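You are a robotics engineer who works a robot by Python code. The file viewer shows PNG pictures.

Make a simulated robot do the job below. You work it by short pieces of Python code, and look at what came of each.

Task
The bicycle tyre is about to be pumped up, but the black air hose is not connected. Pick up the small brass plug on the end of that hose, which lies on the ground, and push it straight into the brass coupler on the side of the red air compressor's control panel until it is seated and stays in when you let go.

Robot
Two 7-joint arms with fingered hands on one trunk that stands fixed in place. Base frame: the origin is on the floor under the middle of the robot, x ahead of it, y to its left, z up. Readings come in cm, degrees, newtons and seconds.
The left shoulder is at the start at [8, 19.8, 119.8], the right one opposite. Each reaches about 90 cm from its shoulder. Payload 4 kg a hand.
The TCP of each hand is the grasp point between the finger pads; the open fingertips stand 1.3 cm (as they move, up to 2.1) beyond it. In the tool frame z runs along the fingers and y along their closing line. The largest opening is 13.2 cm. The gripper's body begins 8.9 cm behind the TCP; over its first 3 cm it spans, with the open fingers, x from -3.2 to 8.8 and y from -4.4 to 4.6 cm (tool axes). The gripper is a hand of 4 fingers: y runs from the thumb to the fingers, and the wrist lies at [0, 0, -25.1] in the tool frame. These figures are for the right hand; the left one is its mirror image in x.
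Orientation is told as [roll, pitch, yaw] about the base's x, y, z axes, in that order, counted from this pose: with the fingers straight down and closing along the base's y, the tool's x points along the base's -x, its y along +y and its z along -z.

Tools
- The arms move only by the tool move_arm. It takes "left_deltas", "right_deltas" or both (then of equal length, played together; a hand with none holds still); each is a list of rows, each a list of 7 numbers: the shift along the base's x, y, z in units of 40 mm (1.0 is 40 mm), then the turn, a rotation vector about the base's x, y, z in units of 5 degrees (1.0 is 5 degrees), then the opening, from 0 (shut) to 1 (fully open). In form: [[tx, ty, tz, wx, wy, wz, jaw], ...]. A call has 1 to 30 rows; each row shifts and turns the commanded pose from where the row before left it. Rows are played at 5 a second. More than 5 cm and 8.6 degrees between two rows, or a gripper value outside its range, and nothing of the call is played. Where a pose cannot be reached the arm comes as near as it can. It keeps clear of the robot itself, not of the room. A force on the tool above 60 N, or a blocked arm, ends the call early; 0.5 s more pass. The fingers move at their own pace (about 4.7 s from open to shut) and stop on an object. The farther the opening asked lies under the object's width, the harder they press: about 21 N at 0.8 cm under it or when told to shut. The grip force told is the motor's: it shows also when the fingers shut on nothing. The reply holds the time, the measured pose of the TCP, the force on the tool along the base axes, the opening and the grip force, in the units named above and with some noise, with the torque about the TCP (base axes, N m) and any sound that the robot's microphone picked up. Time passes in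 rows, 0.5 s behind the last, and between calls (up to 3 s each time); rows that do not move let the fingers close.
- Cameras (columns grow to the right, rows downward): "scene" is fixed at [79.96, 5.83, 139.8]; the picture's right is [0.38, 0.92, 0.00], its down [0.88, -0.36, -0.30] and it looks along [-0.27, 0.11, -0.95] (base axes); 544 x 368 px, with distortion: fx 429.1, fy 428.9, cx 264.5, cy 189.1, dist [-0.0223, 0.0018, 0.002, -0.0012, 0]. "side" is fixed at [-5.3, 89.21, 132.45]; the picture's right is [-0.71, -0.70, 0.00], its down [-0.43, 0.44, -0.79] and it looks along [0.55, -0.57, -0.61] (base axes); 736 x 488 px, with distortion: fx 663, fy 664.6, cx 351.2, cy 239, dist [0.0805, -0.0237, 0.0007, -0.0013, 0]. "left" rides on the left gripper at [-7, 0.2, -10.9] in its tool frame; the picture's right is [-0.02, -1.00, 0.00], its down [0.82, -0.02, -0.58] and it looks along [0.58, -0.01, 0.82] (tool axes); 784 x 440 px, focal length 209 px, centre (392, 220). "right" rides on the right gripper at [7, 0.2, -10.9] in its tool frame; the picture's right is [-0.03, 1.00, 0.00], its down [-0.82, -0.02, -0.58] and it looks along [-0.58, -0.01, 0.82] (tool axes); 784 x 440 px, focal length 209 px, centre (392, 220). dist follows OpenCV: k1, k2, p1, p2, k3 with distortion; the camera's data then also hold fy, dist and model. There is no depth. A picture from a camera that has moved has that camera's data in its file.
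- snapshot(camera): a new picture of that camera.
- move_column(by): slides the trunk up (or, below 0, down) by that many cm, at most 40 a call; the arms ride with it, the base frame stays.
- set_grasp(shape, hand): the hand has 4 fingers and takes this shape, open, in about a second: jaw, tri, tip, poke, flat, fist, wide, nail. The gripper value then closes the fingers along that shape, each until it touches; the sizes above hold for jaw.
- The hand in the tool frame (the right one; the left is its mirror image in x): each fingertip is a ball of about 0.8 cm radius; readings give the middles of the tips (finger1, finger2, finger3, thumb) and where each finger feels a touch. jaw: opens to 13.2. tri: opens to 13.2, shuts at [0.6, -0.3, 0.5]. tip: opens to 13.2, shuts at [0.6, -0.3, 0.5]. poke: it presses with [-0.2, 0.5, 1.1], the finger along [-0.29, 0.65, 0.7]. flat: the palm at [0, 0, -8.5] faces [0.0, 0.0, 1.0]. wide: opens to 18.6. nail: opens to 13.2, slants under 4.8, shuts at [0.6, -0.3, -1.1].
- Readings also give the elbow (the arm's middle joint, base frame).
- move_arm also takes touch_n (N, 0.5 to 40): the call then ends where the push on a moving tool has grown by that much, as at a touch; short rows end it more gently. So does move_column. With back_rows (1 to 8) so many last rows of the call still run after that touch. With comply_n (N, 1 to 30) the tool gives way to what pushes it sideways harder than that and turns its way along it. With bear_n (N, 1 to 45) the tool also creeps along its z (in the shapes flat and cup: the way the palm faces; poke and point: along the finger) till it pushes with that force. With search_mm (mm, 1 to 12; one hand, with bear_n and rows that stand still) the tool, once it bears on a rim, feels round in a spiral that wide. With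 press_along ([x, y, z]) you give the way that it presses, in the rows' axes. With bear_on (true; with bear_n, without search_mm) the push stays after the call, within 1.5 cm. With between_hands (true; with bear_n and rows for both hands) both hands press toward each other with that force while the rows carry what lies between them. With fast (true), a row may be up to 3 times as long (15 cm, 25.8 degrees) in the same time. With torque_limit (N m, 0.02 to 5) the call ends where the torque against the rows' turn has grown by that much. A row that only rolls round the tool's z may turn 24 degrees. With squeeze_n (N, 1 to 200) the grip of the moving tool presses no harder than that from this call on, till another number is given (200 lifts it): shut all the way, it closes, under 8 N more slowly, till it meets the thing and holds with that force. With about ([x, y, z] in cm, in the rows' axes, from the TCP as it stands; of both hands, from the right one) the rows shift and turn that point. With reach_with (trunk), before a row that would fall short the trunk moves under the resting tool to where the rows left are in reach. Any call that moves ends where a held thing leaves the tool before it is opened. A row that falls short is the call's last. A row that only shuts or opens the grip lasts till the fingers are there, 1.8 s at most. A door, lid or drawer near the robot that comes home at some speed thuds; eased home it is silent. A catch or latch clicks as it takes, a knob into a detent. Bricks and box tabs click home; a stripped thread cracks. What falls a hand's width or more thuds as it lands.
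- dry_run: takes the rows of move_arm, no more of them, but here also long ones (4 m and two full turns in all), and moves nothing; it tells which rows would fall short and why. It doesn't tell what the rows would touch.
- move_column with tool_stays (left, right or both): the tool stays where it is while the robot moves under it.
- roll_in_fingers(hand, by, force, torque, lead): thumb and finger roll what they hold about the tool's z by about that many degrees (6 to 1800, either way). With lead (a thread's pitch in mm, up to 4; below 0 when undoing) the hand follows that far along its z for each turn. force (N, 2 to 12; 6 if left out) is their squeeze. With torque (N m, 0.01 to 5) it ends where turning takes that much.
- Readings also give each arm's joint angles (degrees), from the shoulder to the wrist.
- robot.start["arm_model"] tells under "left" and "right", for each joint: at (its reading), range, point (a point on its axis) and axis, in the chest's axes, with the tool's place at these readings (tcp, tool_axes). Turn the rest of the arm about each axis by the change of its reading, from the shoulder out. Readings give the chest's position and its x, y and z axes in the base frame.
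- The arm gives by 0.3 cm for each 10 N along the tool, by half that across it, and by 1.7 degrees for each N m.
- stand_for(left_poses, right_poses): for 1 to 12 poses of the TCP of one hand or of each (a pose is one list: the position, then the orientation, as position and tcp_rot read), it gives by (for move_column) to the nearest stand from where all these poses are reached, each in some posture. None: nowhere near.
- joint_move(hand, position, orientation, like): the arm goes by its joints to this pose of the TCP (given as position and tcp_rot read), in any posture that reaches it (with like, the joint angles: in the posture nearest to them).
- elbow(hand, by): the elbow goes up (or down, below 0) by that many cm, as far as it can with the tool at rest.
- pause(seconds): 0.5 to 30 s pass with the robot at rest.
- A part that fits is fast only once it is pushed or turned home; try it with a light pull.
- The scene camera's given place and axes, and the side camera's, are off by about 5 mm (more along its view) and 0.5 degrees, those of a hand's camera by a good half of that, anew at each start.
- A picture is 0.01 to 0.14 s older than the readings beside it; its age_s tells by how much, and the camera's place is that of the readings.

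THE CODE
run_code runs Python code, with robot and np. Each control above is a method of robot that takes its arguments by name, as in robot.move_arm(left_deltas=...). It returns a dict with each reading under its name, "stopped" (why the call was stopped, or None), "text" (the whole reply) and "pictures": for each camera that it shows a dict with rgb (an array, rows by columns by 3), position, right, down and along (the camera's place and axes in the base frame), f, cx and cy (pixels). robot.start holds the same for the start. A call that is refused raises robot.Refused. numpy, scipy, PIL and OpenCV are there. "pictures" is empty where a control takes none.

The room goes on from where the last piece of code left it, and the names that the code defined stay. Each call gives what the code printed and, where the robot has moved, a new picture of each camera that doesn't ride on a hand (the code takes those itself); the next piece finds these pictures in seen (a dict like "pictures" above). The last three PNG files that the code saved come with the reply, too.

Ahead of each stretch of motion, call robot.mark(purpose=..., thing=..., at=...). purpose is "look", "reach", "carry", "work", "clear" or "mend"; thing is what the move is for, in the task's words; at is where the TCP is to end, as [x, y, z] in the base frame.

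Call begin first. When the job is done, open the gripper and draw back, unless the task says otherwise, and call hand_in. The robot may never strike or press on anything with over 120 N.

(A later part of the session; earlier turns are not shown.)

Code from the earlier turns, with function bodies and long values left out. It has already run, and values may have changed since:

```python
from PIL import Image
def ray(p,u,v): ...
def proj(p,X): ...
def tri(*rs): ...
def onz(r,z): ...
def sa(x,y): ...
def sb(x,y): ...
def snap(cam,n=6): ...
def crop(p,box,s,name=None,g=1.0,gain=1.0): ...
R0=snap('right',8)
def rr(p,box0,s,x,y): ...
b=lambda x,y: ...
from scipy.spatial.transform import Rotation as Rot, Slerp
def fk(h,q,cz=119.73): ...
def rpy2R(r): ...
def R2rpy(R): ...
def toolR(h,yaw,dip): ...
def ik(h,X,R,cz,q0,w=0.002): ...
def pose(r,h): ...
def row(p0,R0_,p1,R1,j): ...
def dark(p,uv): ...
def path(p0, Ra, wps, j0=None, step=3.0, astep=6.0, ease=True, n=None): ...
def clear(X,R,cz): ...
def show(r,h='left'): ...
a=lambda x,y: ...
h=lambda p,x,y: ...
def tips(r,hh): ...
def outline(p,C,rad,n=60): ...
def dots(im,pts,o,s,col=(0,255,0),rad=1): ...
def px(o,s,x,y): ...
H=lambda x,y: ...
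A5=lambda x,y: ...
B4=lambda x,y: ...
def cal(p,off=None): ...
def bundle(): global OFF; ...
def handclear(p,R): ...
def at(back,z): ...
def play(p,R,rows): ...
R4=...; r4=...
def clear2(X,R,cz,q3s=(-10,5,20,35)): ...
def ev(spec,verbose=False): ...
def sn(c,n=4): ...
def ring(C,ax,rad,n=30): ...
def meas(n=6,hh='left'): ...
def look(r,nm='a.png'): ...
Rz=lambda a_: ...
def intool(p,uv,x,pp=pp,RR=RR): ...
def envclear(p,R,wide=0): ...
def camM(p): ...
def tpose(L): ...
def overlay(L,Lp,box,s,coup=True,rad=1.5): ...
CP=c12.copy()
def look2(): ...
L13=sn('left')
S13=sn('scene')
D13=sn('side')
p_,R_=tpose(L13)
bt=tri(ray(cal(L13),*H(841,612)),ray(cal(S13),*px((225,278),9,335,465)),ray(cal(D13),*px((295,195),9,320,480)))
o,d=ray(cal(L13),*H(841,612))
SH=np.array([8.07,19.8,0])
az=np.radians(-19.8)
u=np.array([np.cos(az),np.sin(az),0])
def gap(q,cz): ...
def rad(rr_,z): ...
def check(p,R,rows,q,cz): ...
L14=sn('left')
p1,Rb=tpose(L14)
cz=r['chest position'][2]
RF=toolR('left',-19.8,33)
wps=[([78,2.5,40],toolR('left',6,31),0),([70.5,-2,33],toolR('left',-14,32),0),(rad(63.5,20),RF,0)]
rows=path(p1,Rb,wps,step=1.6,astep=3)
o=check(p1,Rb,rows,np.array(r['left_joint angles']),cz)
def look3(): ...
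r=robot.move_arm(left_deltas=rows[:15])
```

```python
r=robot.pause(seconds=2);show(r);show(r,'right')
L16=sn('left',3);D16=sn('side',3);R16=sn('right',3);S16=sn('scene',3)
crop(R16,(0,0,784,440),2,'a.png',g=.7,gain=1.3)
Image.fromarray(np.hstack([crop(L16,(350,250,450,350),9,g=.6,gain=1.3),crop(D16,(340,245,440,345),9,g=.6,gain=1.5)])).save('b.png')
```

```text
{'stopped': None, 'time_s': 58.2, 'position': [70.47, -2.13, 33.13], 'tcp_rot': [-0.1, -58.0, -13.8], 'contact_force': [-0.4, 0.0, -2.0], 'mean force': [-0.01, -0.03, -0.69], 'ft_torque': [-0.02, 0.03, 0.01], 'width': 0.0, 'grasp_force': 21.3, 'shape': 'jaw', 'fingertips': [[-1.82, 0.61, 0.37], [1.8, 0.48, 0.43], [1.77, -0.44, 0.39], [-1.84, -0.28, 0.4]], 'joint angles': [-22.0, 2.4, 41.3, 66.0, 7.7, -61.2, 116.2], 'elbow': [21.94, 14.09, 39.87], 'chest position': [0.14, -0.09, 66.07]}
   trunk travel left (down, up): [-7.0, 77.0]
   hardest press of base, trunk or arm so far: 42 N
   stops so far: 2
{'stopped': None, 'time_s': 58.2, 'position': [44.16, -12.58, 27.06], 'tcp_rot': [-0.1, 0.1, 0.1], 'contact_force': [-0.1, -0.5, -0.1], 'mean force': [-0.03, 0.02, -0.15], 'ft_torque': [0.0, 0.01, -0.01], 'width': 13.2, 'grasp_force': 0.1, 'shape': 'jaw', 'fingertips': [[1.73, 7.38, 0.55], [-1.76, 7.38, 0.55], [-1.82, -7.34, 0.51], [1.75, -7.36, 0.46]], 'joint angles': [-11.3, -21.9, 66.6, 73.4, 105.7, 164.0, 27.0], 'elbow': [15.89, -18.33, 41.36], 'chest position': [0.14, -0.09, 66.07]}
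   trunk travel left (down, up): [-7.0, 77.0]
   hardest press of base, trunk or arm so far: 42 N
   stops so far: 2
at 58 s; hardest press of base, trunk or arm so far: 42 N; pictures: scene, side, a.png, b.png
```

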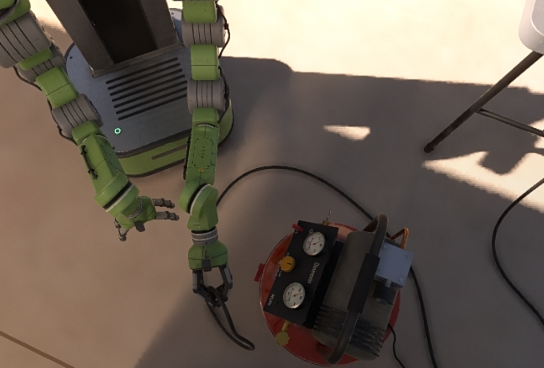

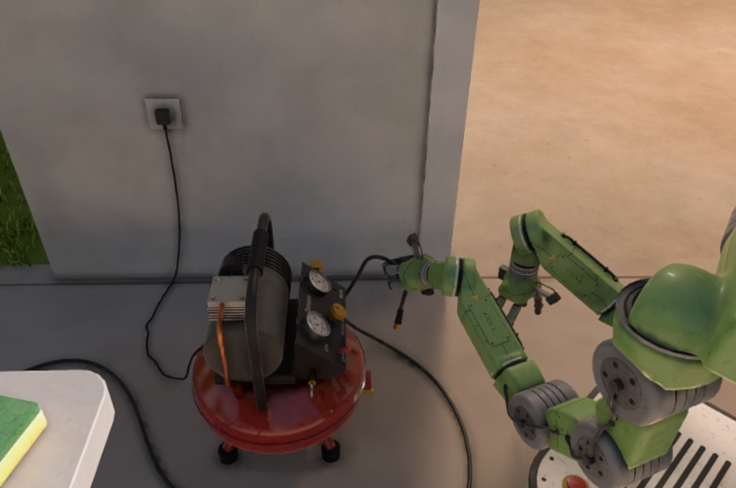

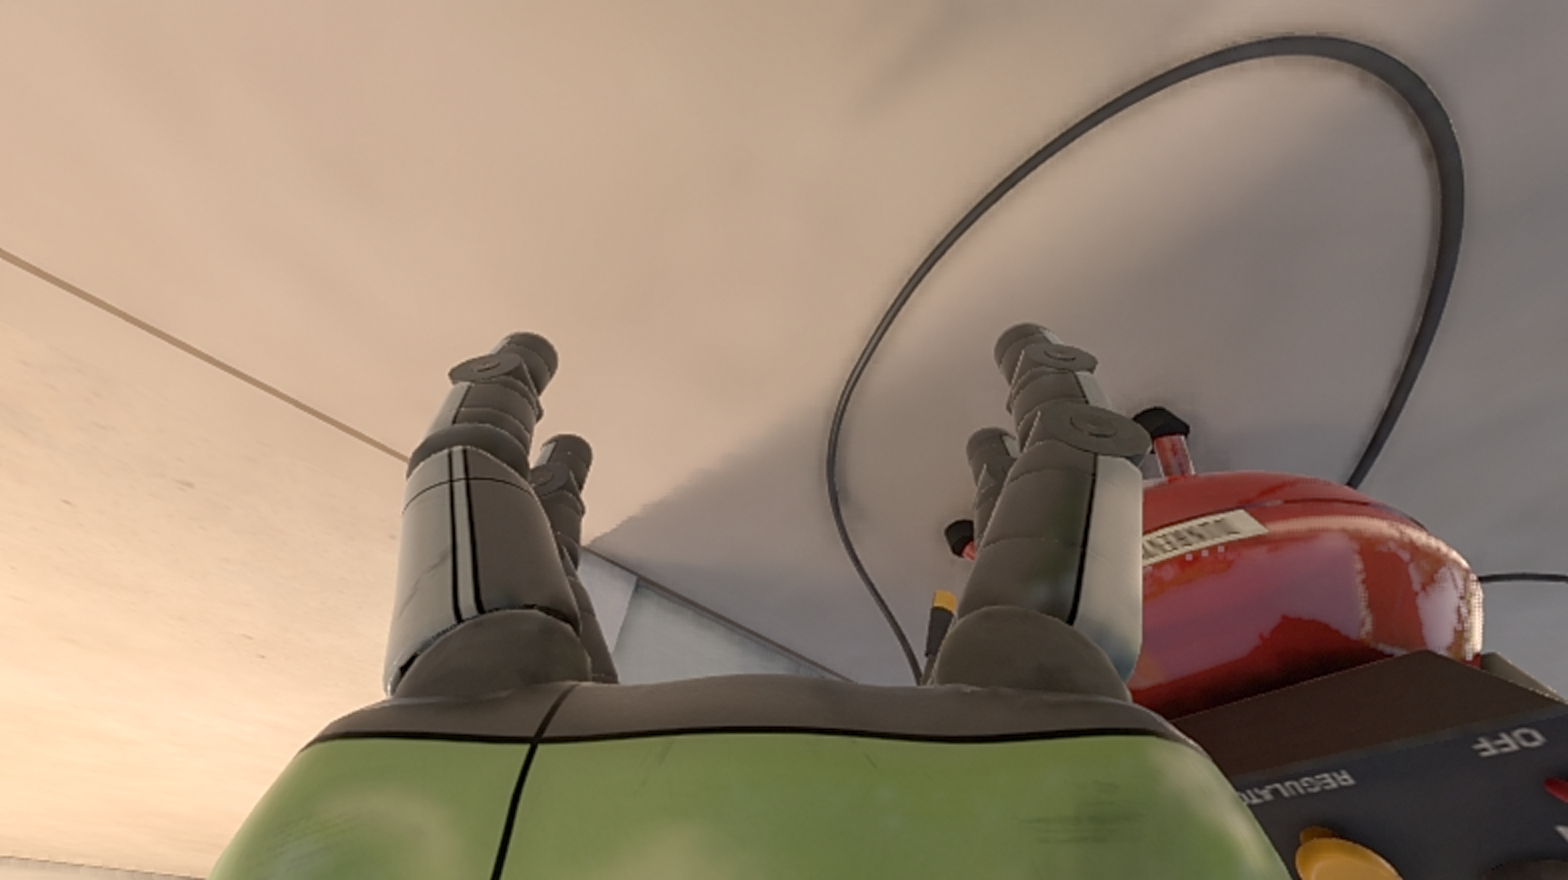

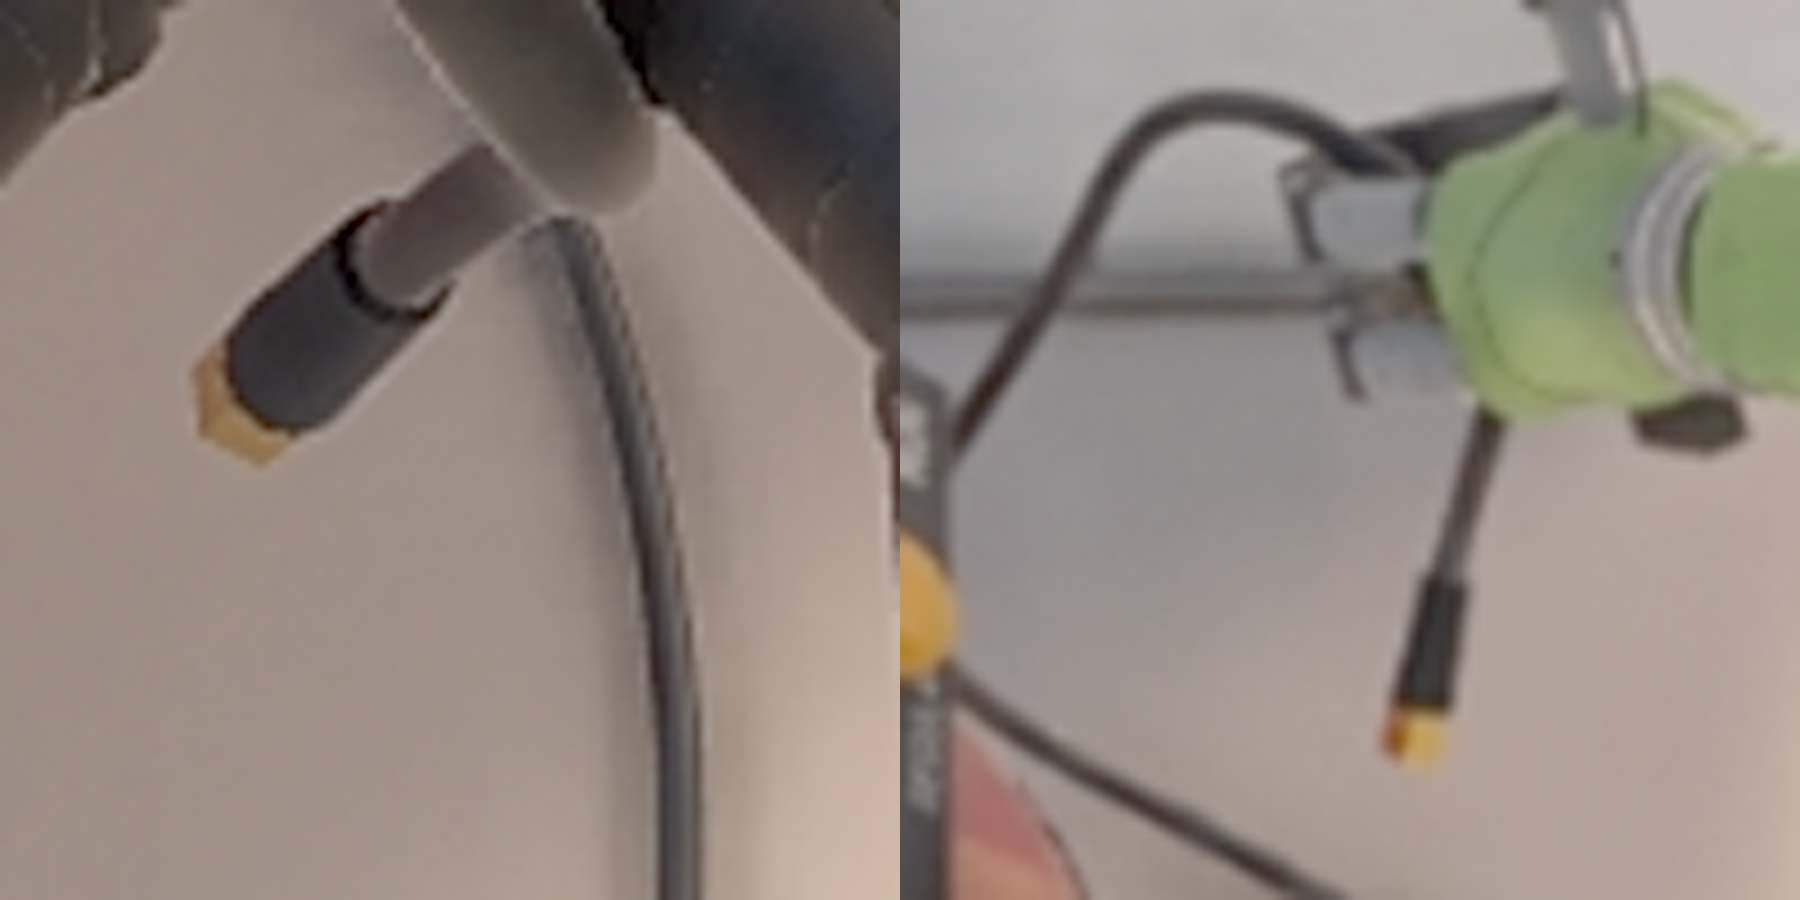

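```python
a=lambda x,y: ray(cal(L16),*px((350,250),9,x,y)); b=lambda x,y: ray(cal(D16),*px((340,245),9,x-900,y)); c=lambda x,y: ray(cal(R16),*H(x,y))
T_=tri(a(395,262),b(1445,583),c(936,652));B_=tri(a(287,372),b(1424,702),c(942,610));E_=tri(a(252,405),b(1414,745),c(944,596));print(T_,B_,E_)
ax=T_[0]-E_[0];print(np.linalg.norm(ax));ax/=np.linalg.norm(ax);print(ax)
def Rax(ax,yaw,sgn=1):
    z=np.array([np.cos(np.radians(yaw)),np.sin(np.radians(yaw)),0]);z[2]=-(z@ax)/ax[2];z/=np.linalg.norm(z);x=sgn*ax
    return np.column_stack([x,np.cross(z,x),z])
def gapH(hh,q,cz):
    pts=fk(hh,q,cz)[2];seg=np.vstack([np.linspace(pts[i],pts[i+1],40) for i in (2,3,4)])
    f=lambda s: np.hypot(np.maximum(s[...,0]-22.5,0),np.maximum(s[...,2]-25,0))
    return round(float(min(f(seg).min(),f(pts[3])-2.3)),1)
pr,Rr=pose(r,'right');qr=np.array(r['right_joint angles'])
rng=np.random.default_rng(0)
for sgn in (1,-1):
  for yw in (25,40,55):
    R_=Rax(ax,yw,sgn);X=E_[0]+5.4*ax-.5*R_[:,2];sols=set()
    for k in range(14):
        q0=np.r_[0,10,25,50,rng.uniform(-150,150,3)];q,e=ik('right',X,R_,66.07,q0)
        if e<.02: sols.add((tuple(int(v) for v in (q/10).round()*10),gapH('right',q,66.07)))
    print(sgn,yw,(X-25.1*R_[:,2]).round(1),sols)
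  R_=Rax(np.array([0,0,1.]),22,sgn);X=CP+[0,0,3.6]-.5*R_[:,2];sols=set()
  for k in range(14):
        q0=np.r_[0,10,25,50,rng.uniform(-150,150,3)];q,e=ik('right',X,R_,63,q0)
        if e<.02: sols.add(tuple(int(v) for v in (q/10).round()*10))
  print('coupler',sols,np.linalg.norm(X-25.1*R_[:,2]-[8.07,-19.7,66.07]))
```

```text
(array([67.71, -1.83, 22.2 ]), [0.09, 0.07, 0.14]) (array([67.1 , -0.48, 19.21]), [0.03, 0.06, 0.05]) (array([66.92,  0.02, 18.09]), [0.07, 0.07, 0.06])
4.575882428559543
[ 0.1726443  -0.4042936   0.89818741]
1 25 [ 44.7 -13.   22.5] {((-10, 0, 30, 50, -50, 30, 150), 4.8), ((-10, -10, 60, 0, -40, 40, 130), 10.3), ((-10, 0, 10, 60, 140, -30, -20), 3.9), ((-10, 0, 10, 60, 140, -20, -20), 3.7), ((-10, -10, 40, 30, -40, 30, 140), 6.3), ((-10, -10, 40, 30, -40, 30, 140), 6.9), ((-10, 0, 20, 50, 150, -30, -20), 4.3), ((-10, 0, 30, 50, 150, -30, -20), 4.8), ((-10, 0, 20, 50, -50, 30, 150), 4.3)}
1 40 [ 48.4 -18.5  19.3] {((0, 10, 10, 40, -70, 60, 140), 7.9), ((0, 20, 0, 40, 140, -60, 0), 7.3), ((0, 10, 20, 30, -70, 60, 140), 8.8), ((0, 10, 20, 20, -70, 60, 140), 9.3), ((0, 10, 10, 40, 140, -60, 0), 7.8), ((0, 20, 10, 40, 140, -60, 0), 7.5), ((0, 10, 10, 40, -70, 60, 140), 8.0), ((0, 10, 30, 0, -60, 70, 130), 12.2)}
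1 55 [ 53.6 -22.5  16.5] set()
coupler {(-20, 40, 0, 40, -30, 0, 120), (-20, 50, 0, 40, 150, 0, -50), (-20, 40, 10, 30, 160, -10, -70), (-20, 40, 30, 0, -10, 20, 90), (-20, 40, 20, 20, -10, 10, 100)} 63.864521530130446
-1 25 [ 44.7 -13.   22.5] {((-10, 0, 20, 50, 150, -30, 160), 4.3), ((-10, 0, 20, 50, 150, -30, 160), 4.4), ((-10, 0, 20, 50, -50, 30, -30), 4.6), ((-10, -10, 40, 30, -40, 30, -40), 6.4), ((-10, 10, 0, 70, -50, 20, -30), 3.5), ((-10, -10, 50, 20, -40, 40, -50), 8.1), ((-10, 10, 10, 60, 140, -20, 160), 3.6), ((-10, 10, 10, 60, -50, 20, -30), 3.6), ((-10, -10, 50, 30, -40, 30, -40), 7.2), ((-10, 0, 30, 40, -40, 30, -40), 5.3), ((-10, 0, 20, 60, -50, 30, -30), 4.0)}
-1 40 [ 48.4 -18.5  19.3] {((0, 10, 10, 40, -70, 60, -40), 7.8), ((0, 10, 30, 0, -60, 70, -50), 12.2), ((0, 10, 30, 10, 150, -70, 170), 10.6), ((0, 20, 10, 40, -70, 60, -30), 7.4), ((0, 20, 0, 40, -70, 60, -30), 7.3), ((0, 10, 20, 30, -70, 60, -40), 8.2)}
-1 55 [ 53.6 -22.5  16.5] set()
coupler {(-20, 40, 10, 30, 160, -10, 110), (-20, 40, 30, 0, -10, 20, -90), (-20, 50, 0, 40, -40, 0, -60), (-20, 40, 10, 30, -20, 10, -70), (-20, 40, 20, 30, -20, 10, -80), (-20, 40, 10, 40, 160, -10, 120), (-20, 50, 0, 40, 140, 0, 130), (-20, 40, 20, 20, -20, 10, -80)} 63.864521530130446
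at 58 s; hardest press of base, trunk or arm so far: 42 N; pictures: none, as the robot has not moved
```

```python
def gap3(hh,q,cz):
    # clearance of the links' axis from the base with its rounded corner, taking the link's half width into account
    pts=fk(hh,q,cz)[2];seg=np.vstack([np.linspace(pts[i],pts[i+1],40) for i in (2,3,4)])
    def f(s):
        y=np.maximum(np.abs(s[...,1])-4.5,0);xe=10.5+np.sqrt(np.maximum(12.3**2-np.maximum(y-10.3,0)**2,0))
        return np.hypot(np.maximum(s[...,0]-xe,0),np.maximum(s[...,2]-25,0))
    return round(float(min(f(seg).min(),f(pts[3])-2.3)),1)
cz=66.07
for sh in ([0,0,0],[4,-2,5]):
  for yw in (36,40,44,48):
    R_=Rax(ax,yw);X=E_[0]+sh+5.3*ax-.4*R_[:,2];o=[]
    for back in (0,3,5):
        q,e=ik('right',X-back*R_[:,2],R_,cz,np.array([0,15,8,42,140,-60,0.]));o.append((q.round(0).tolist(),round(e,2),gapH('right',q,cz),gap3('right',q,cz),round(np.linalg.norm(fk('right',q,cz)[2][5]-[8.07,-19.7,cz]),1)))
    print(sh,yw);[print('    ',x) for x in o]
for cz_ in (66,63,61):
  for yw in (30,35,40):
    R_=Rax(np.array([0,0,1.]),yw);X=CP+[0,0,3.3]-.4*R_[:,2];q,e=ik('right',X,R_,cz_,np.array([-15,45,10,35,110,-25,0.]));print(cz_,yw,q.round(0),round(e,2),np.linalg.norm(X-25.1*R_[:,2]-[8.07,-19.7,cz_]).round(1))
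R_=Rax(ax,44);X=E_[0]+5.3*ax-4.4*R_[:,2];qt,e=ik('right',X,R_,cz,np.array([0,10,25,35,140,-60,0.]))
for t in np.linspace(0,1,11):
    q=qr+(qt-qr)*t;p,Rq,pts=fk('right',q,cz);print(p.round(1),pts[5].round(1),gapH('right',q,cz),gap3('right',q,cz))
```

```text
[0, 0, 0] 36
     ([-4.0, 11.0, 10.0, 46.0, 142.0, -50.0, -5.0], np.float64(0.0), 6.2, 6.3, np.float64(60.5))
     ([-1.0, 5.0, 12.0, 51.0, 139.0, -51.0, -2.0], np.float64(0.0), 3.9, 4.2, np.float64(59.2))
     ([0.0, 1.0, 13.0, 54.0, 137.0, -53.0, 1.0], np.float64(0.0), 2.5, 3.0, np.float64(58.4))
[0, 0, 0] 40
     ([-2.0, 16.0, 7.0, 41.0, 143.0, -59.0, -3.0], np.float64(0.0), 7.7, 8.0, np.float64(61.8))
     ([1.0, 10.0, 9.0, 46.0, 140.0, -60.0, 0.0], np.float64(0.0), 5.2, 5.8, np.float64(60.7))
     ([3.0, 7.0, 10.0, 49.0, 139.0, -62.0, 3.0], np.float64(0.0), 3.8, 4.6, np.float64(60.0))
[0, 0, 0] 44
     ([-0.0, 24.0, 2.0, 34.0, 146.0, -69.0, -3.0], np.float64(0.0), 9.9, 10.3, np.float64(63.3))
     ([3.0, 17.0, 5.0, 39.0, 143.0, -70.0, 1.0], np.float64(0.0), 7.2, 8.1, np.float64(62.3))
     ([5.0, 14.0, 6.0, 42.0, 141.0, -71.0, 4.0], np.float64(0.0), 5.7, 6.9, np.float64(61.8))
[0, 0, 0] 48
     ([1.0, 40.0, -11.0, 20.0, 151.0, -82.0, -5.0], np.float64(0.05), 14.4, 15.2, np.float64(64.7))
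     ([4.0, 28.0, -2.0, 29.0, 146.0, -81.0, 1.0], np.float64(0.0), 10.4, 11.4, np.float64(64.0))
     ([7.0, 23.0, 0.0, 32.0, 145.0, -82.0, 3.0], np.float64(0.0), 8.6, 10.1, np.float64(63.6))
[4, -2, 5] 36
     ([-1.0, 12.0, 16.0, 47.0, 132.0, -48.0, 6.0], np.float64(0.0), 9.3, 9.3, np.float64(59.6))
     ([2.0, 6.0, 18.0, 52.0, 129.0, -49.0, 10.0], np.float64(0.0), 7.5, 8.0, np.float64(58.1))
     ([3.0, 3.0, 19.0, 55.0, 128.0, -51.0, 12.0], np.float64(0.0), 6.2, 6.8, np.float64(57.2))
[4, -2, 5] 40
     ([1.0, 18.0, 12.0, 42.0, 135.0, -56.0, 6.0], np.float64(0.0), 10.2, 10.3, np.float64(61.0))
     ([4.0, 12.0, 14.0, 47.0, 132.0, -58.0, 10.0], np.float64(0.0), 8.7, 8.9, np.float64(59.7))
     ([5.0, 8.0, 16.0, 50.0, 131.0, -60.0, 12.0], np.float64(0.0), 7.3, 8.3, np.float64(58.9))
[4, -2, 5] 44
     ([2.0, 25.0, 7.0, 36.0, 138.0, -65.0, 6.0], np.float64(0.0), 11.8, 12.2, np.float64(62.5))
     ([5.0, 18.0, 10.0, 41.0, 136.0, -67.0, 10.0], np.float64(0.0), 9.9, 10.3, np.float64(61.4))
     ([7.0, 15.0, 11.0, 44.0, 135.0, -69.0, 12.0], np.float64(0.0), 9.0, 9.3, np.float64(60.8))
[4, -2, 5] 48
     ([4.0, 35.0, -1.0, 27.0, 142.0, -76.0, 5.0], np.float64(0.0), 14.9, 15.6, np.float64(64.0))
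     ([7.0, 27.0, 4.0, 33.0, 140.0, -77.0, 9.0], np.float64(0.0), 12.2, 13.0, np.float64(63.2))
     ([9.0, 24.0, 6.0, 36.0, 139.0, -78.0, 12.0], np.float64(0.0), 11.0, 11.8, np.float64(62.7))
66 30 [-16.  56.  -8.  26. 145. -24. -44.] 0.01 64.5
66 35 [-14.  63. -12.  19. 141. -33. -38.] 0.3 65.1
66 40 [-13.  63. -12.  19. 132. -37. -28.] 0.94 65.9
63 30 [-16.  48.  -0.  37. 118. -17. -20.] 0.0 63.2
63 35 [-14.  51.  -1.  31. 118. -26. -17.] 0.0 63.8
63 40 [-12.  60.  -7.  23. 124. -36. -20.] 0.01 64.6
61 30 [-16.  43.   9.  36. 105. -16.  -7.] 0.0 62.3
61 35 [-14.  46.   6.  33. 108. -25.  -6.] 0.0 62.9
61 40 [-12.  52.   2.  29. 112. -33.  -7.] 0.0 63.8
[ 44.1 -12.5  27.2] [ 44.1 -12.5  52.3] 13.8 13.8
[ 48.1 -19.6  24.4] [ 45.9 -13.2  48.6] 13.1 13.1
[ 53.2 -24.9  22.9] [ 47.4 -14.   44.8] 12.4 12.4
[ 59.  -27.9  22.2] [ 48.6 -14.9  41. ] 11.8 11.8
[ 64.8 -28.4  21.8] [ 49.4 -15.9  37.3] 11.2 11.2
[ 69.7 -26.7  21.6] [ 49.9 -17.   33.7] 10.7 10.7
[ 73.  -23.1  21.4] [ 50.  -18.1  30.1] 10.1 10.3
[ 74.2 -18.5  21.3] [ 49.7 -19.2  26.7] 9.3 9.7
[ 73.2 -13.5  21.4] [ 49.1 -20.3  23.5] 8.6 9.2
[70.  -8.9 21.8] [ 48.2 -21.4  20.5] 8.0 8.8
[64.7 -5.1 22.1] [ 46.9 -22.3  17.8] 7.4 8.5
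at 58 s; hardest press of base, trunk or arm so far: 42 N; pictures: none, as the robot has not moved
```

```python
qm=qr+(qt-qr)*.79;pm,Rm,pts=fk('right',qm,cz);print(qm.round(0),pm,R2rpy(Rm),gap3('right',qm,cz))
print((pm+np.array(r['right_fingertips'])@Rm.T).round(1))
robot.mark(purpose='mend',thing='brass plug, taken anew with the right hand',at=list(E_[0]+5.3*ax))
r=robot.joint_move(hand='right',position=[float(v) for v in pm],orientation=[float(v) for v in R2rpy(Rm)],like=[float(v) for v in qm]);show(r,'right')
print(gap3('right',np.array(r['right_joint angles']),r['chest position'][2]),r['left_position'])
L17=sn('left',2);R17=sn('right',2)
crop(R17,(0,0,784,440),2,'a.png',g=.7,gain=1.3);crop(L17,(0,0,784,440),2,'b.png',g=.7,gain=1.3)
```

```text
[  1.   5.  27.  39. 136. -23.   6.] [ 73.43034103 -14.01592862  21.423848  ] [-82.04652548  46.03878322 110.0439652 ] 9.2
[[ 75.2 -20.3  17.5]
 [ 74.4 -18.   15. ]
 [ 72.7  -7.4  25.1]
 [ 73.4  -9.8  27.7]]
{'stopped': None, 'time_s': 62.8, 'position': [73.43, -14.06, 21.37], 'tcp_rot': [-82.1, 45.8, 110.1], 'contact_force': [0.0, -0.1, -0.3], 'ft_torque': [-0.01, 0.01, -0.01], 'width': 13.21, 'grasp_force': 0.1, 'shape': 'jaw', 'fingertips': [[1.73, 7.38, 0.55], [-1.76, 7.38, 0.55], [-1.82, -7.34, 0.51], [1.75, -7.36, 0.46]], 'joint angles': [0.6, 6.1, 23.3, 43.1, 133.5, -22.0, 8.5], 'elbow': [21.11, -19.81, 36.51], 'chest position': [0.17, -0.1, 66.11]}
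   trunk travel left (down, up): [-7.0, 77.0]
   hardest press of base, trunk or arm so far: 42 N
   stops so far: 2
8.9 [70.48, -2.14, 33.13]
at 63 s; hardest press of base, trunk or arm so far: 42 N; pictures: scene, side, a.png, b.png
```

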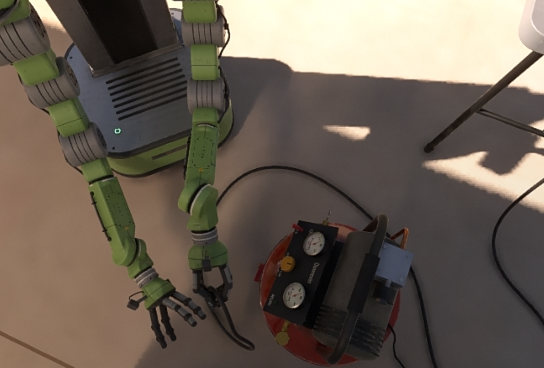

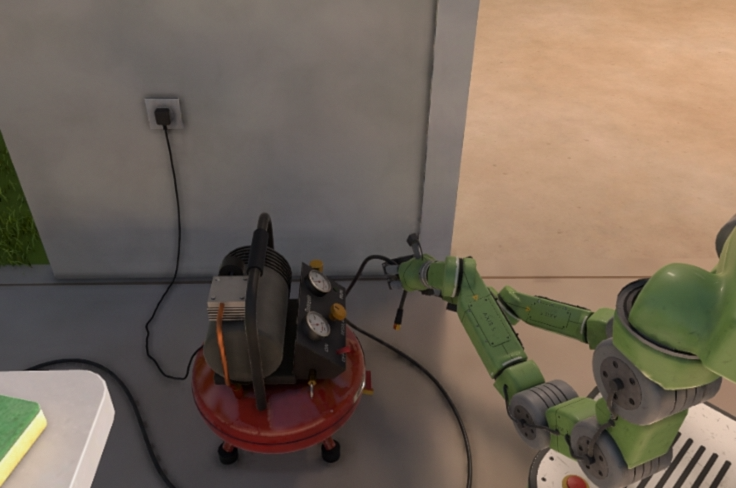

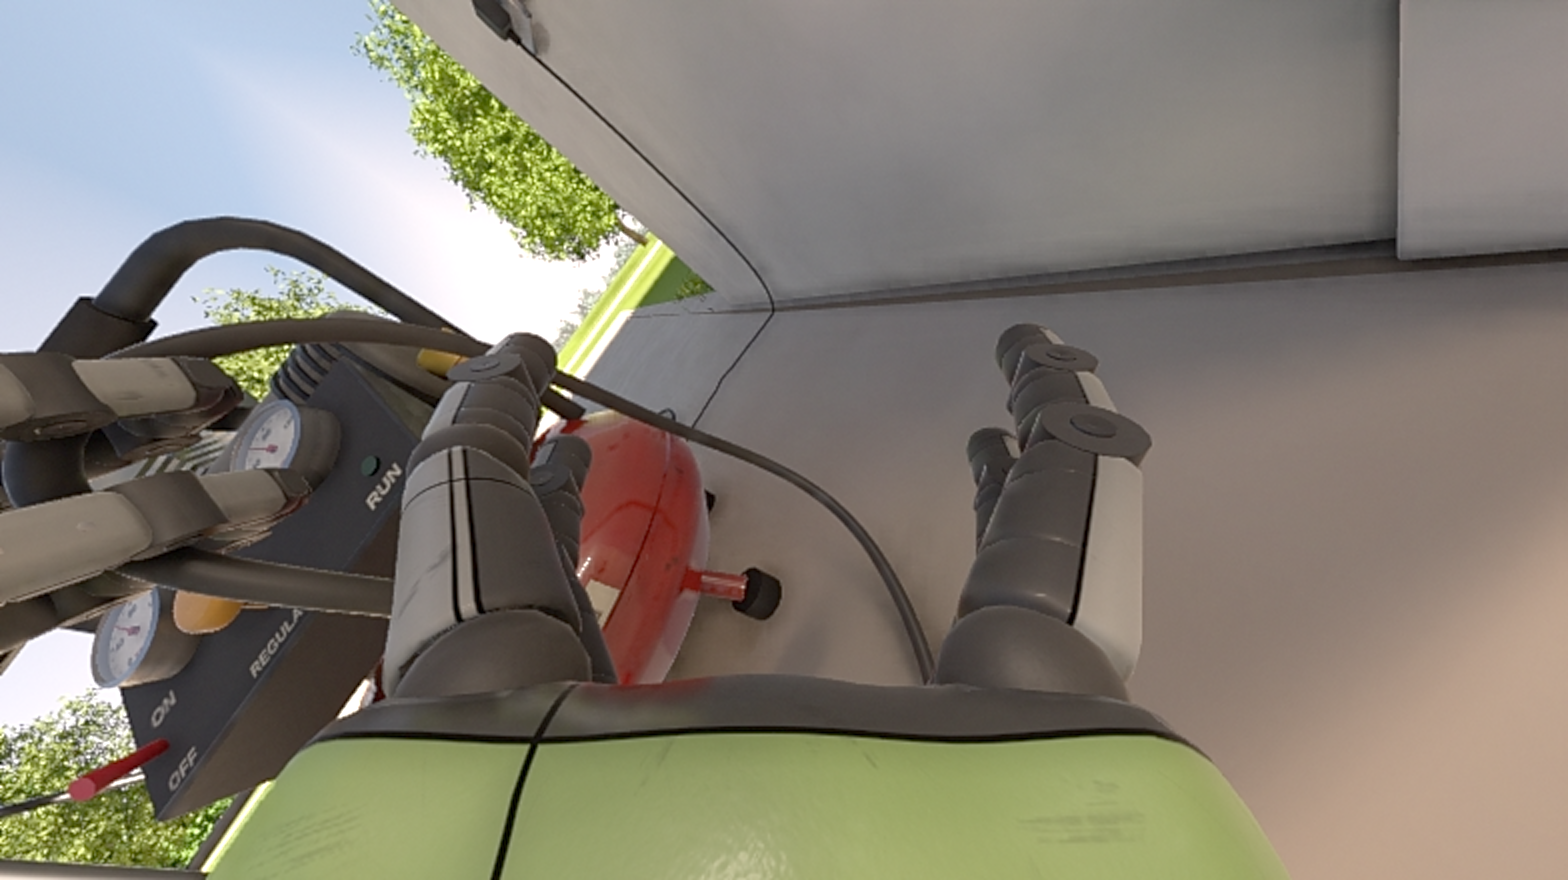

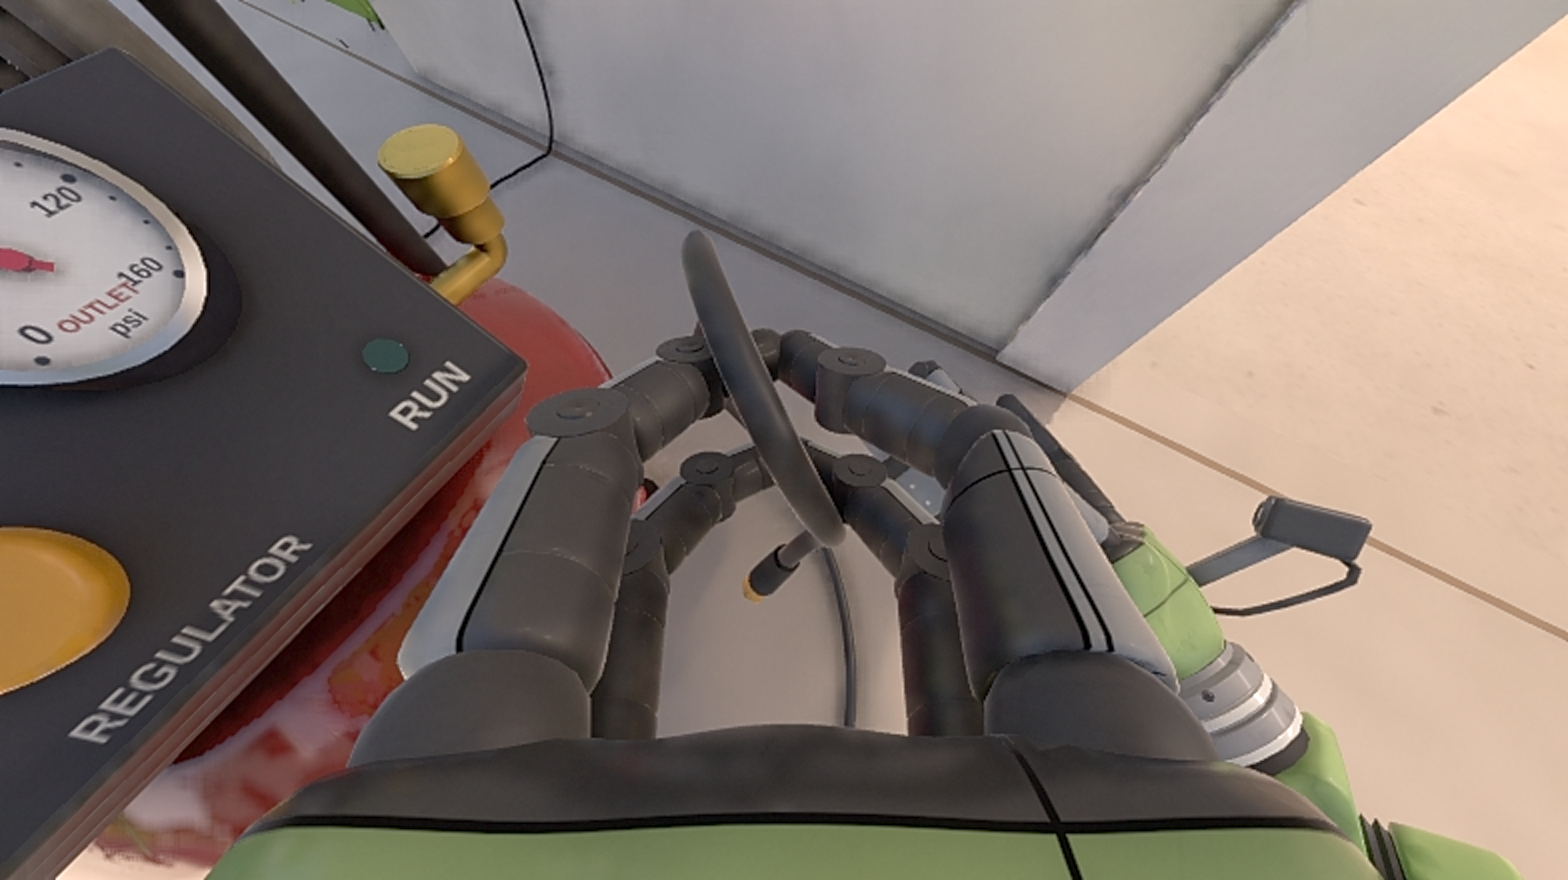

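```python
pr,Rr=pose(r,'right')
pp,RR=pose(r4,'right');CTr=(R4['position']-pp)@RR;CRr=RR.T@camM(R4)
pp,RR=pose(robot.start,'right');print(CTr,(R0['position']-pp)@RR);CTr=(R0['position']-pp)@RR;CRr=RR.T@camM(R0)
def rpose(L): R_=camM(L)@CRr.T;return L['position']-R_@CTr,R_
pr,Rr=rpose(R17)
RH=Rax(ax,44);GH=E_[0]+[.3,0,0]+5.3*ax-.4*RH[:,2];preH=GH-4*RH[:,2]
mid=(pr+preH)/2+[.3,.2,0];Rmid=Slerp([0,1],Rot.from_matrix([Rr,RH]))(.5).as_matrix()
rows=path(pr,Rr,[(mid,Rmid,.3),(preH,RH,.3)],step=1.5,astep=4)
q=np.array(r['right_joint angles'])
for p,R_ in play(pr,Rr,rows):
    q,e=ik('right',p,R_,cz,q);q2,e=ik('right',p,R_,cz,q+[0,8,-18,8,0,0,0]);print(p.round(1),q.round(0),gap3('right',q,cz),gap3('right',q2,cz),((T_[0]-p)@R_).round(1))
d=robot.dry_run(right_deltas=rows+[row(preH,RH,GH,RH,.3)])['text'];print(d)
```

```text
[  6.97846183   0.19333599 -10.77819056] [  7.0184268    0.25333593 -10.81822565]
[ 73.1 -13.6  21.4] [  1.   6.  22.  43. 135. -24.   7.] 8.5 7.5 [-8.3 -9.7 -2.1]
[ 72.7 -13.   21.5] [  1.   7.  21.  44. 136. -27.   7.] 8.3 7.3 [-7.7 -9.4 -1.5]
[ 72.  -12.2  21.5] [  1.   7.  20.  44. 137. -31.   6.] 8.0 7.0 [-6.8 -8.9 -0.7]
[ 71.2 -11.2  21.6] [  2.   8.  18.  43. 138. -37.   5.] 7.7 6.7 [-5.8 -8.1  0.4]
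[ 70.1 -10.   21.7] [  2.   9.  16.  43. 140. -43.   4.] 7.4 6.5 [-4.6 -7.   1.5]
[68.9 -8.7 21.8] [  3.  10.  14.  42. 141. -51.   3.] 7.4 6.5 [-3.5 -5.6  2.5]
[67.8 -7.6 21.9] [  3.  11.  12.  40. 142. -57.   3.] 7.5 6.6 [-2.5 -4.1  3.2]
[66.8 -6.7 22. ] [  3.  13.  11.  39. 142. -62.   2.] 7.6 6.8 [-1.8 -2.7  3.7]
[66. -6. 22.] [  4.  14.  10.  38. 142. -66.   2.] 7.8 7.0 [-1.3 -1.6  4. ]
[65.4 -5.5 22.1] [  4.  15.   9.  37. 143. -69.   2.] 8.0 7.2 [-1.  -0.8  4.1]
[65.  -5.1 22.1] [  4.  15.   8.  37. 143. -71.   2.] 8.1 7.3 [-0.8 -0.2  4.2]
every row is in reach
right fingertips at the last pose, as now bent (base frame): [[73.6, -7.3, 21.5], [72.9, -5.9, 18.3], [62.8, 3.1, 24.3], [63.4, 1.7, 27.5]]
at 63 s; hardest press of base, trunk or arm so far: 42 N; pictures: scene, side
```

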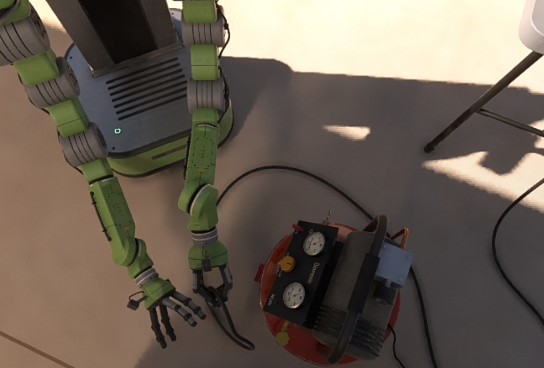

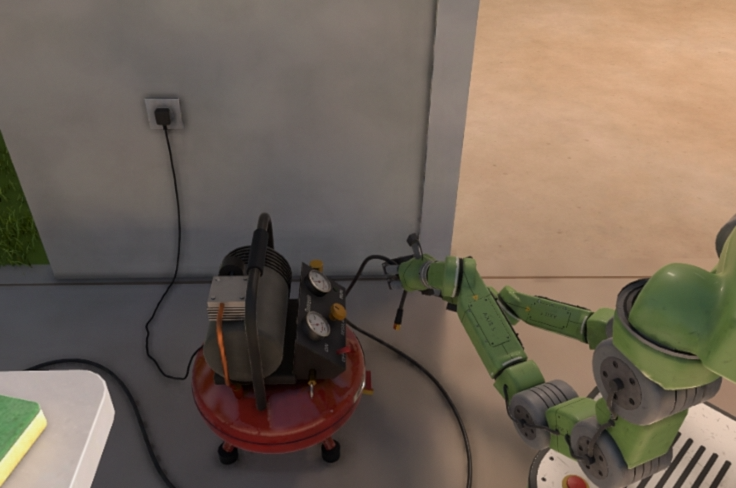

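```python
mid=(pr+preH)/2+[0,-.4,0]
rows=path(pr,Rr,[(mid,Rmid,.3),(preH,RH,.3)],step=1.0,astep=3)
r=robot.move_arm(right_deltas=rows);show(r,'right')
print(gap3('right',np.array(r['right_joint angles']),r['chest position'][2]))
L18=sn('left',3);R18=sn('right',3);D18=sn('side',3);r18=r
crop(R18,(0,0,784,440),2,'a.png',g=.7,gain=1.3)
im=crop(L18,(350,250,450,350),9,g=.6,gain=1.3);im2=crop(R18,(340,140,440,240),9,g=.6,gain=1.3)
pr,Rr=rpose(R18)
for C in pr+np.array(r['right_fingertips'])@Rr.T:
    dots(im,outline(cal(L18),C,.75),(350,250),9);dots(im2,outline(cal(R18),C,.75),(340,140),9)
Image.fromarray(np.hstack([im,im2])).save('b.png')
```

```text
{'stopped': None, 'time_s': 66.1, 'position': [65.0, -5.16, 22.09], 'tcp_rot': [-113.3, 64.1, 112.6], 'contact_force': [0.1, 1.1, -1.2], 'ft_torque': [0.01, 0.03, -0.03], 'width': 3.87, 'grasp_force': 0.1, 'shape': 'jaw', 'fingertips': [[1.79, 2.85, 0.49], [-1.81, 2.86, 0.65], [-1.85, -2.81, 0.55], [1.76, -2.87, 0.45]], 'joint angles': [3.6, 15.1, 8.0, 38.0, 142.7, -70.6, 1.5], 'elbow': [22.33, -20.72, 35.83], "right joints allow a turn about the tool's z of": [170.0, -170.0], 'chest position': [0.17, -0.1, 66.11]}
   right joints allow a turn about the tool's z of: [170.0, -170.0]
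   trunk travel left (down, up): [-7.0, 77.0]
   hardest press of base, trunk or arm so far: 42 N
   stops so far: 2
8.0
at 66 s; hardest press of base, trunk or arm so far: 42 N; pictures: scene, side, a.png, b.png
```

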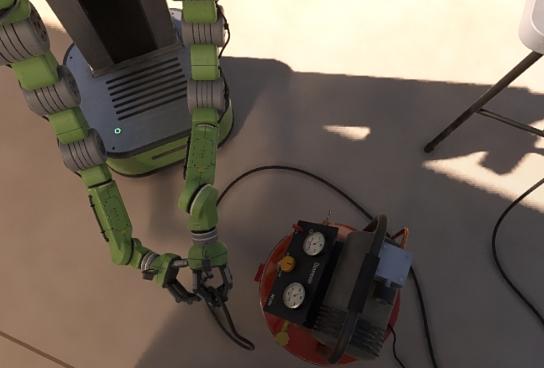

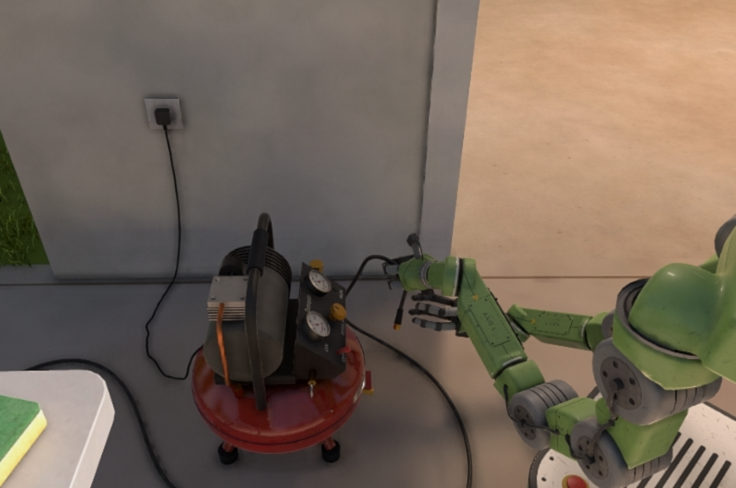

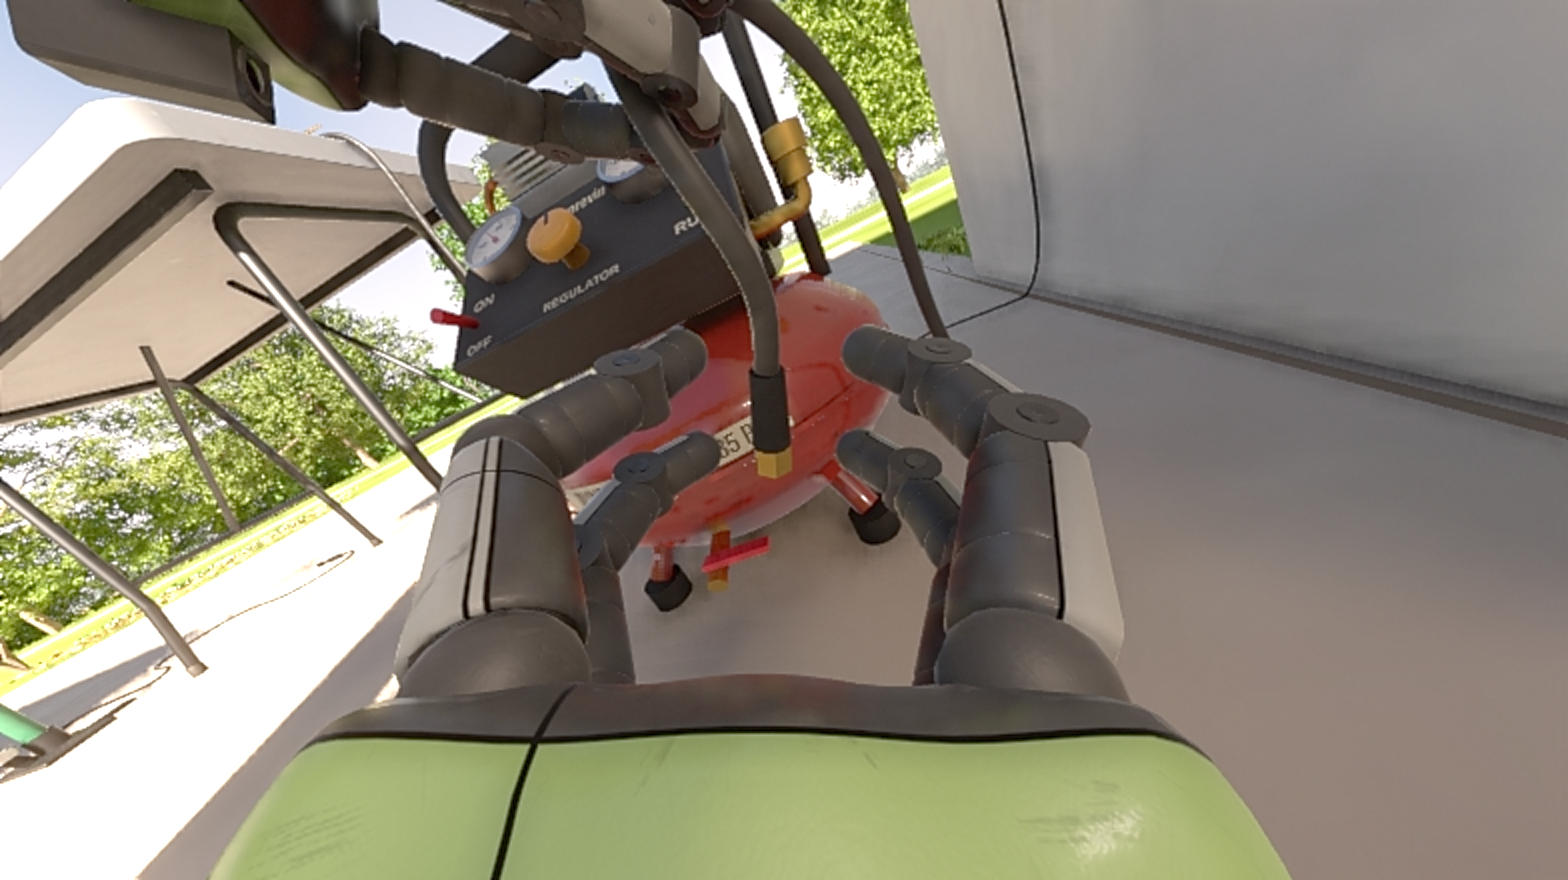

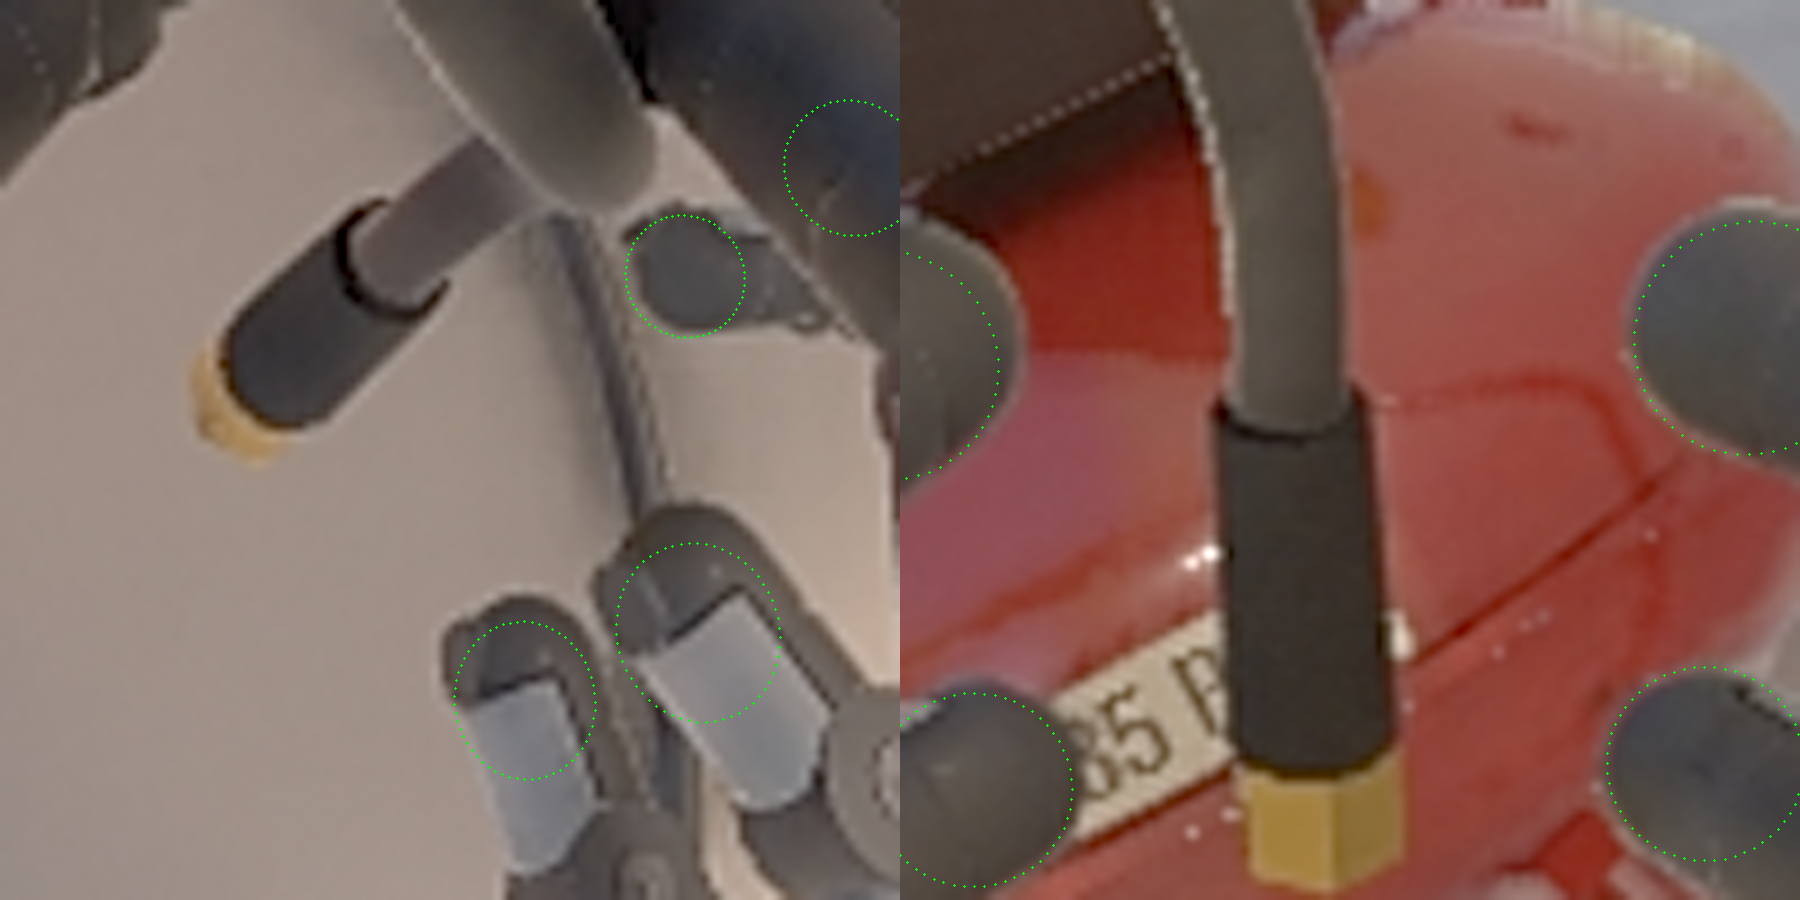

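```python
a=lambda x,y: ray(cal(L18),*px((350,250),9,x,y)); c=lambda x,y: ray(cal(R18),*px((340,140),9,x,y))
T_=tri(a(392,258),c(392,403));B_=tri(a(283,368),c(413,730));E_=tri(a(250,402),c(425,835));H_=tri(a(490,175),c(378,160))
for x in (H_,T_,B_,E_): print(x,((x[0]-pr)@Rr).round(2))
ax=T_[0]-E_[0];print(np.linalg.norm(ax));ax/=np.linalg.norm(ax);print(ax,ax@Rr)
RH=Rax(ax,43);GH=T_[0]+.6*ax-.45*RH[:,2];print(GH,(GH-pr)@Rr,np.linalg.norm(GH-25.1*RH[:,2]-[8.07,-19.7,cz]))
rows=path(pr,Rr,[(GH,RH,.26)],step=.7,astep=2)
d=robot.dry_run(right_deltas=rows)['text'];print(d)
```

```text
(array([67.99, -2.84, 24.62]), [0.14, 0.14]) [ 1.9  -0.28  4.12]
(array([67.69, -1.81, 22.62]), [0.09, 0.09]) [-0.36 -0.32  4.26]
(array([67.1 , -0.38, 19.37]), [0.07, 0.07]) [-3.96 -0.3   4.25]
(array([66.9 ,  0.13, 18.13]), [0.04, 0.04]) [-5.32 -0.25  4.25]
4.954573644623723
[ 0.15944863 -0.39155741  0.90623338] [ 0.9999035  -0.01343727  0.0035259 ]
[67.46100249 -2.34769103 23.09005159] [ 0.24041636 -0.33288778  3.81468498] 62.62495269145825
every row is in reach
right fingertips at the last pose, as now bent (base frame): [[70.1, -4.6, 23.8], [69.6, -3.1, 20.5], [65.7, 0.3, 22.7], [66.3, -1.1, 26.0]]
at 66 s; hardest press of base, trunk or arm so far: 42 N; pictures: scene, side
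```

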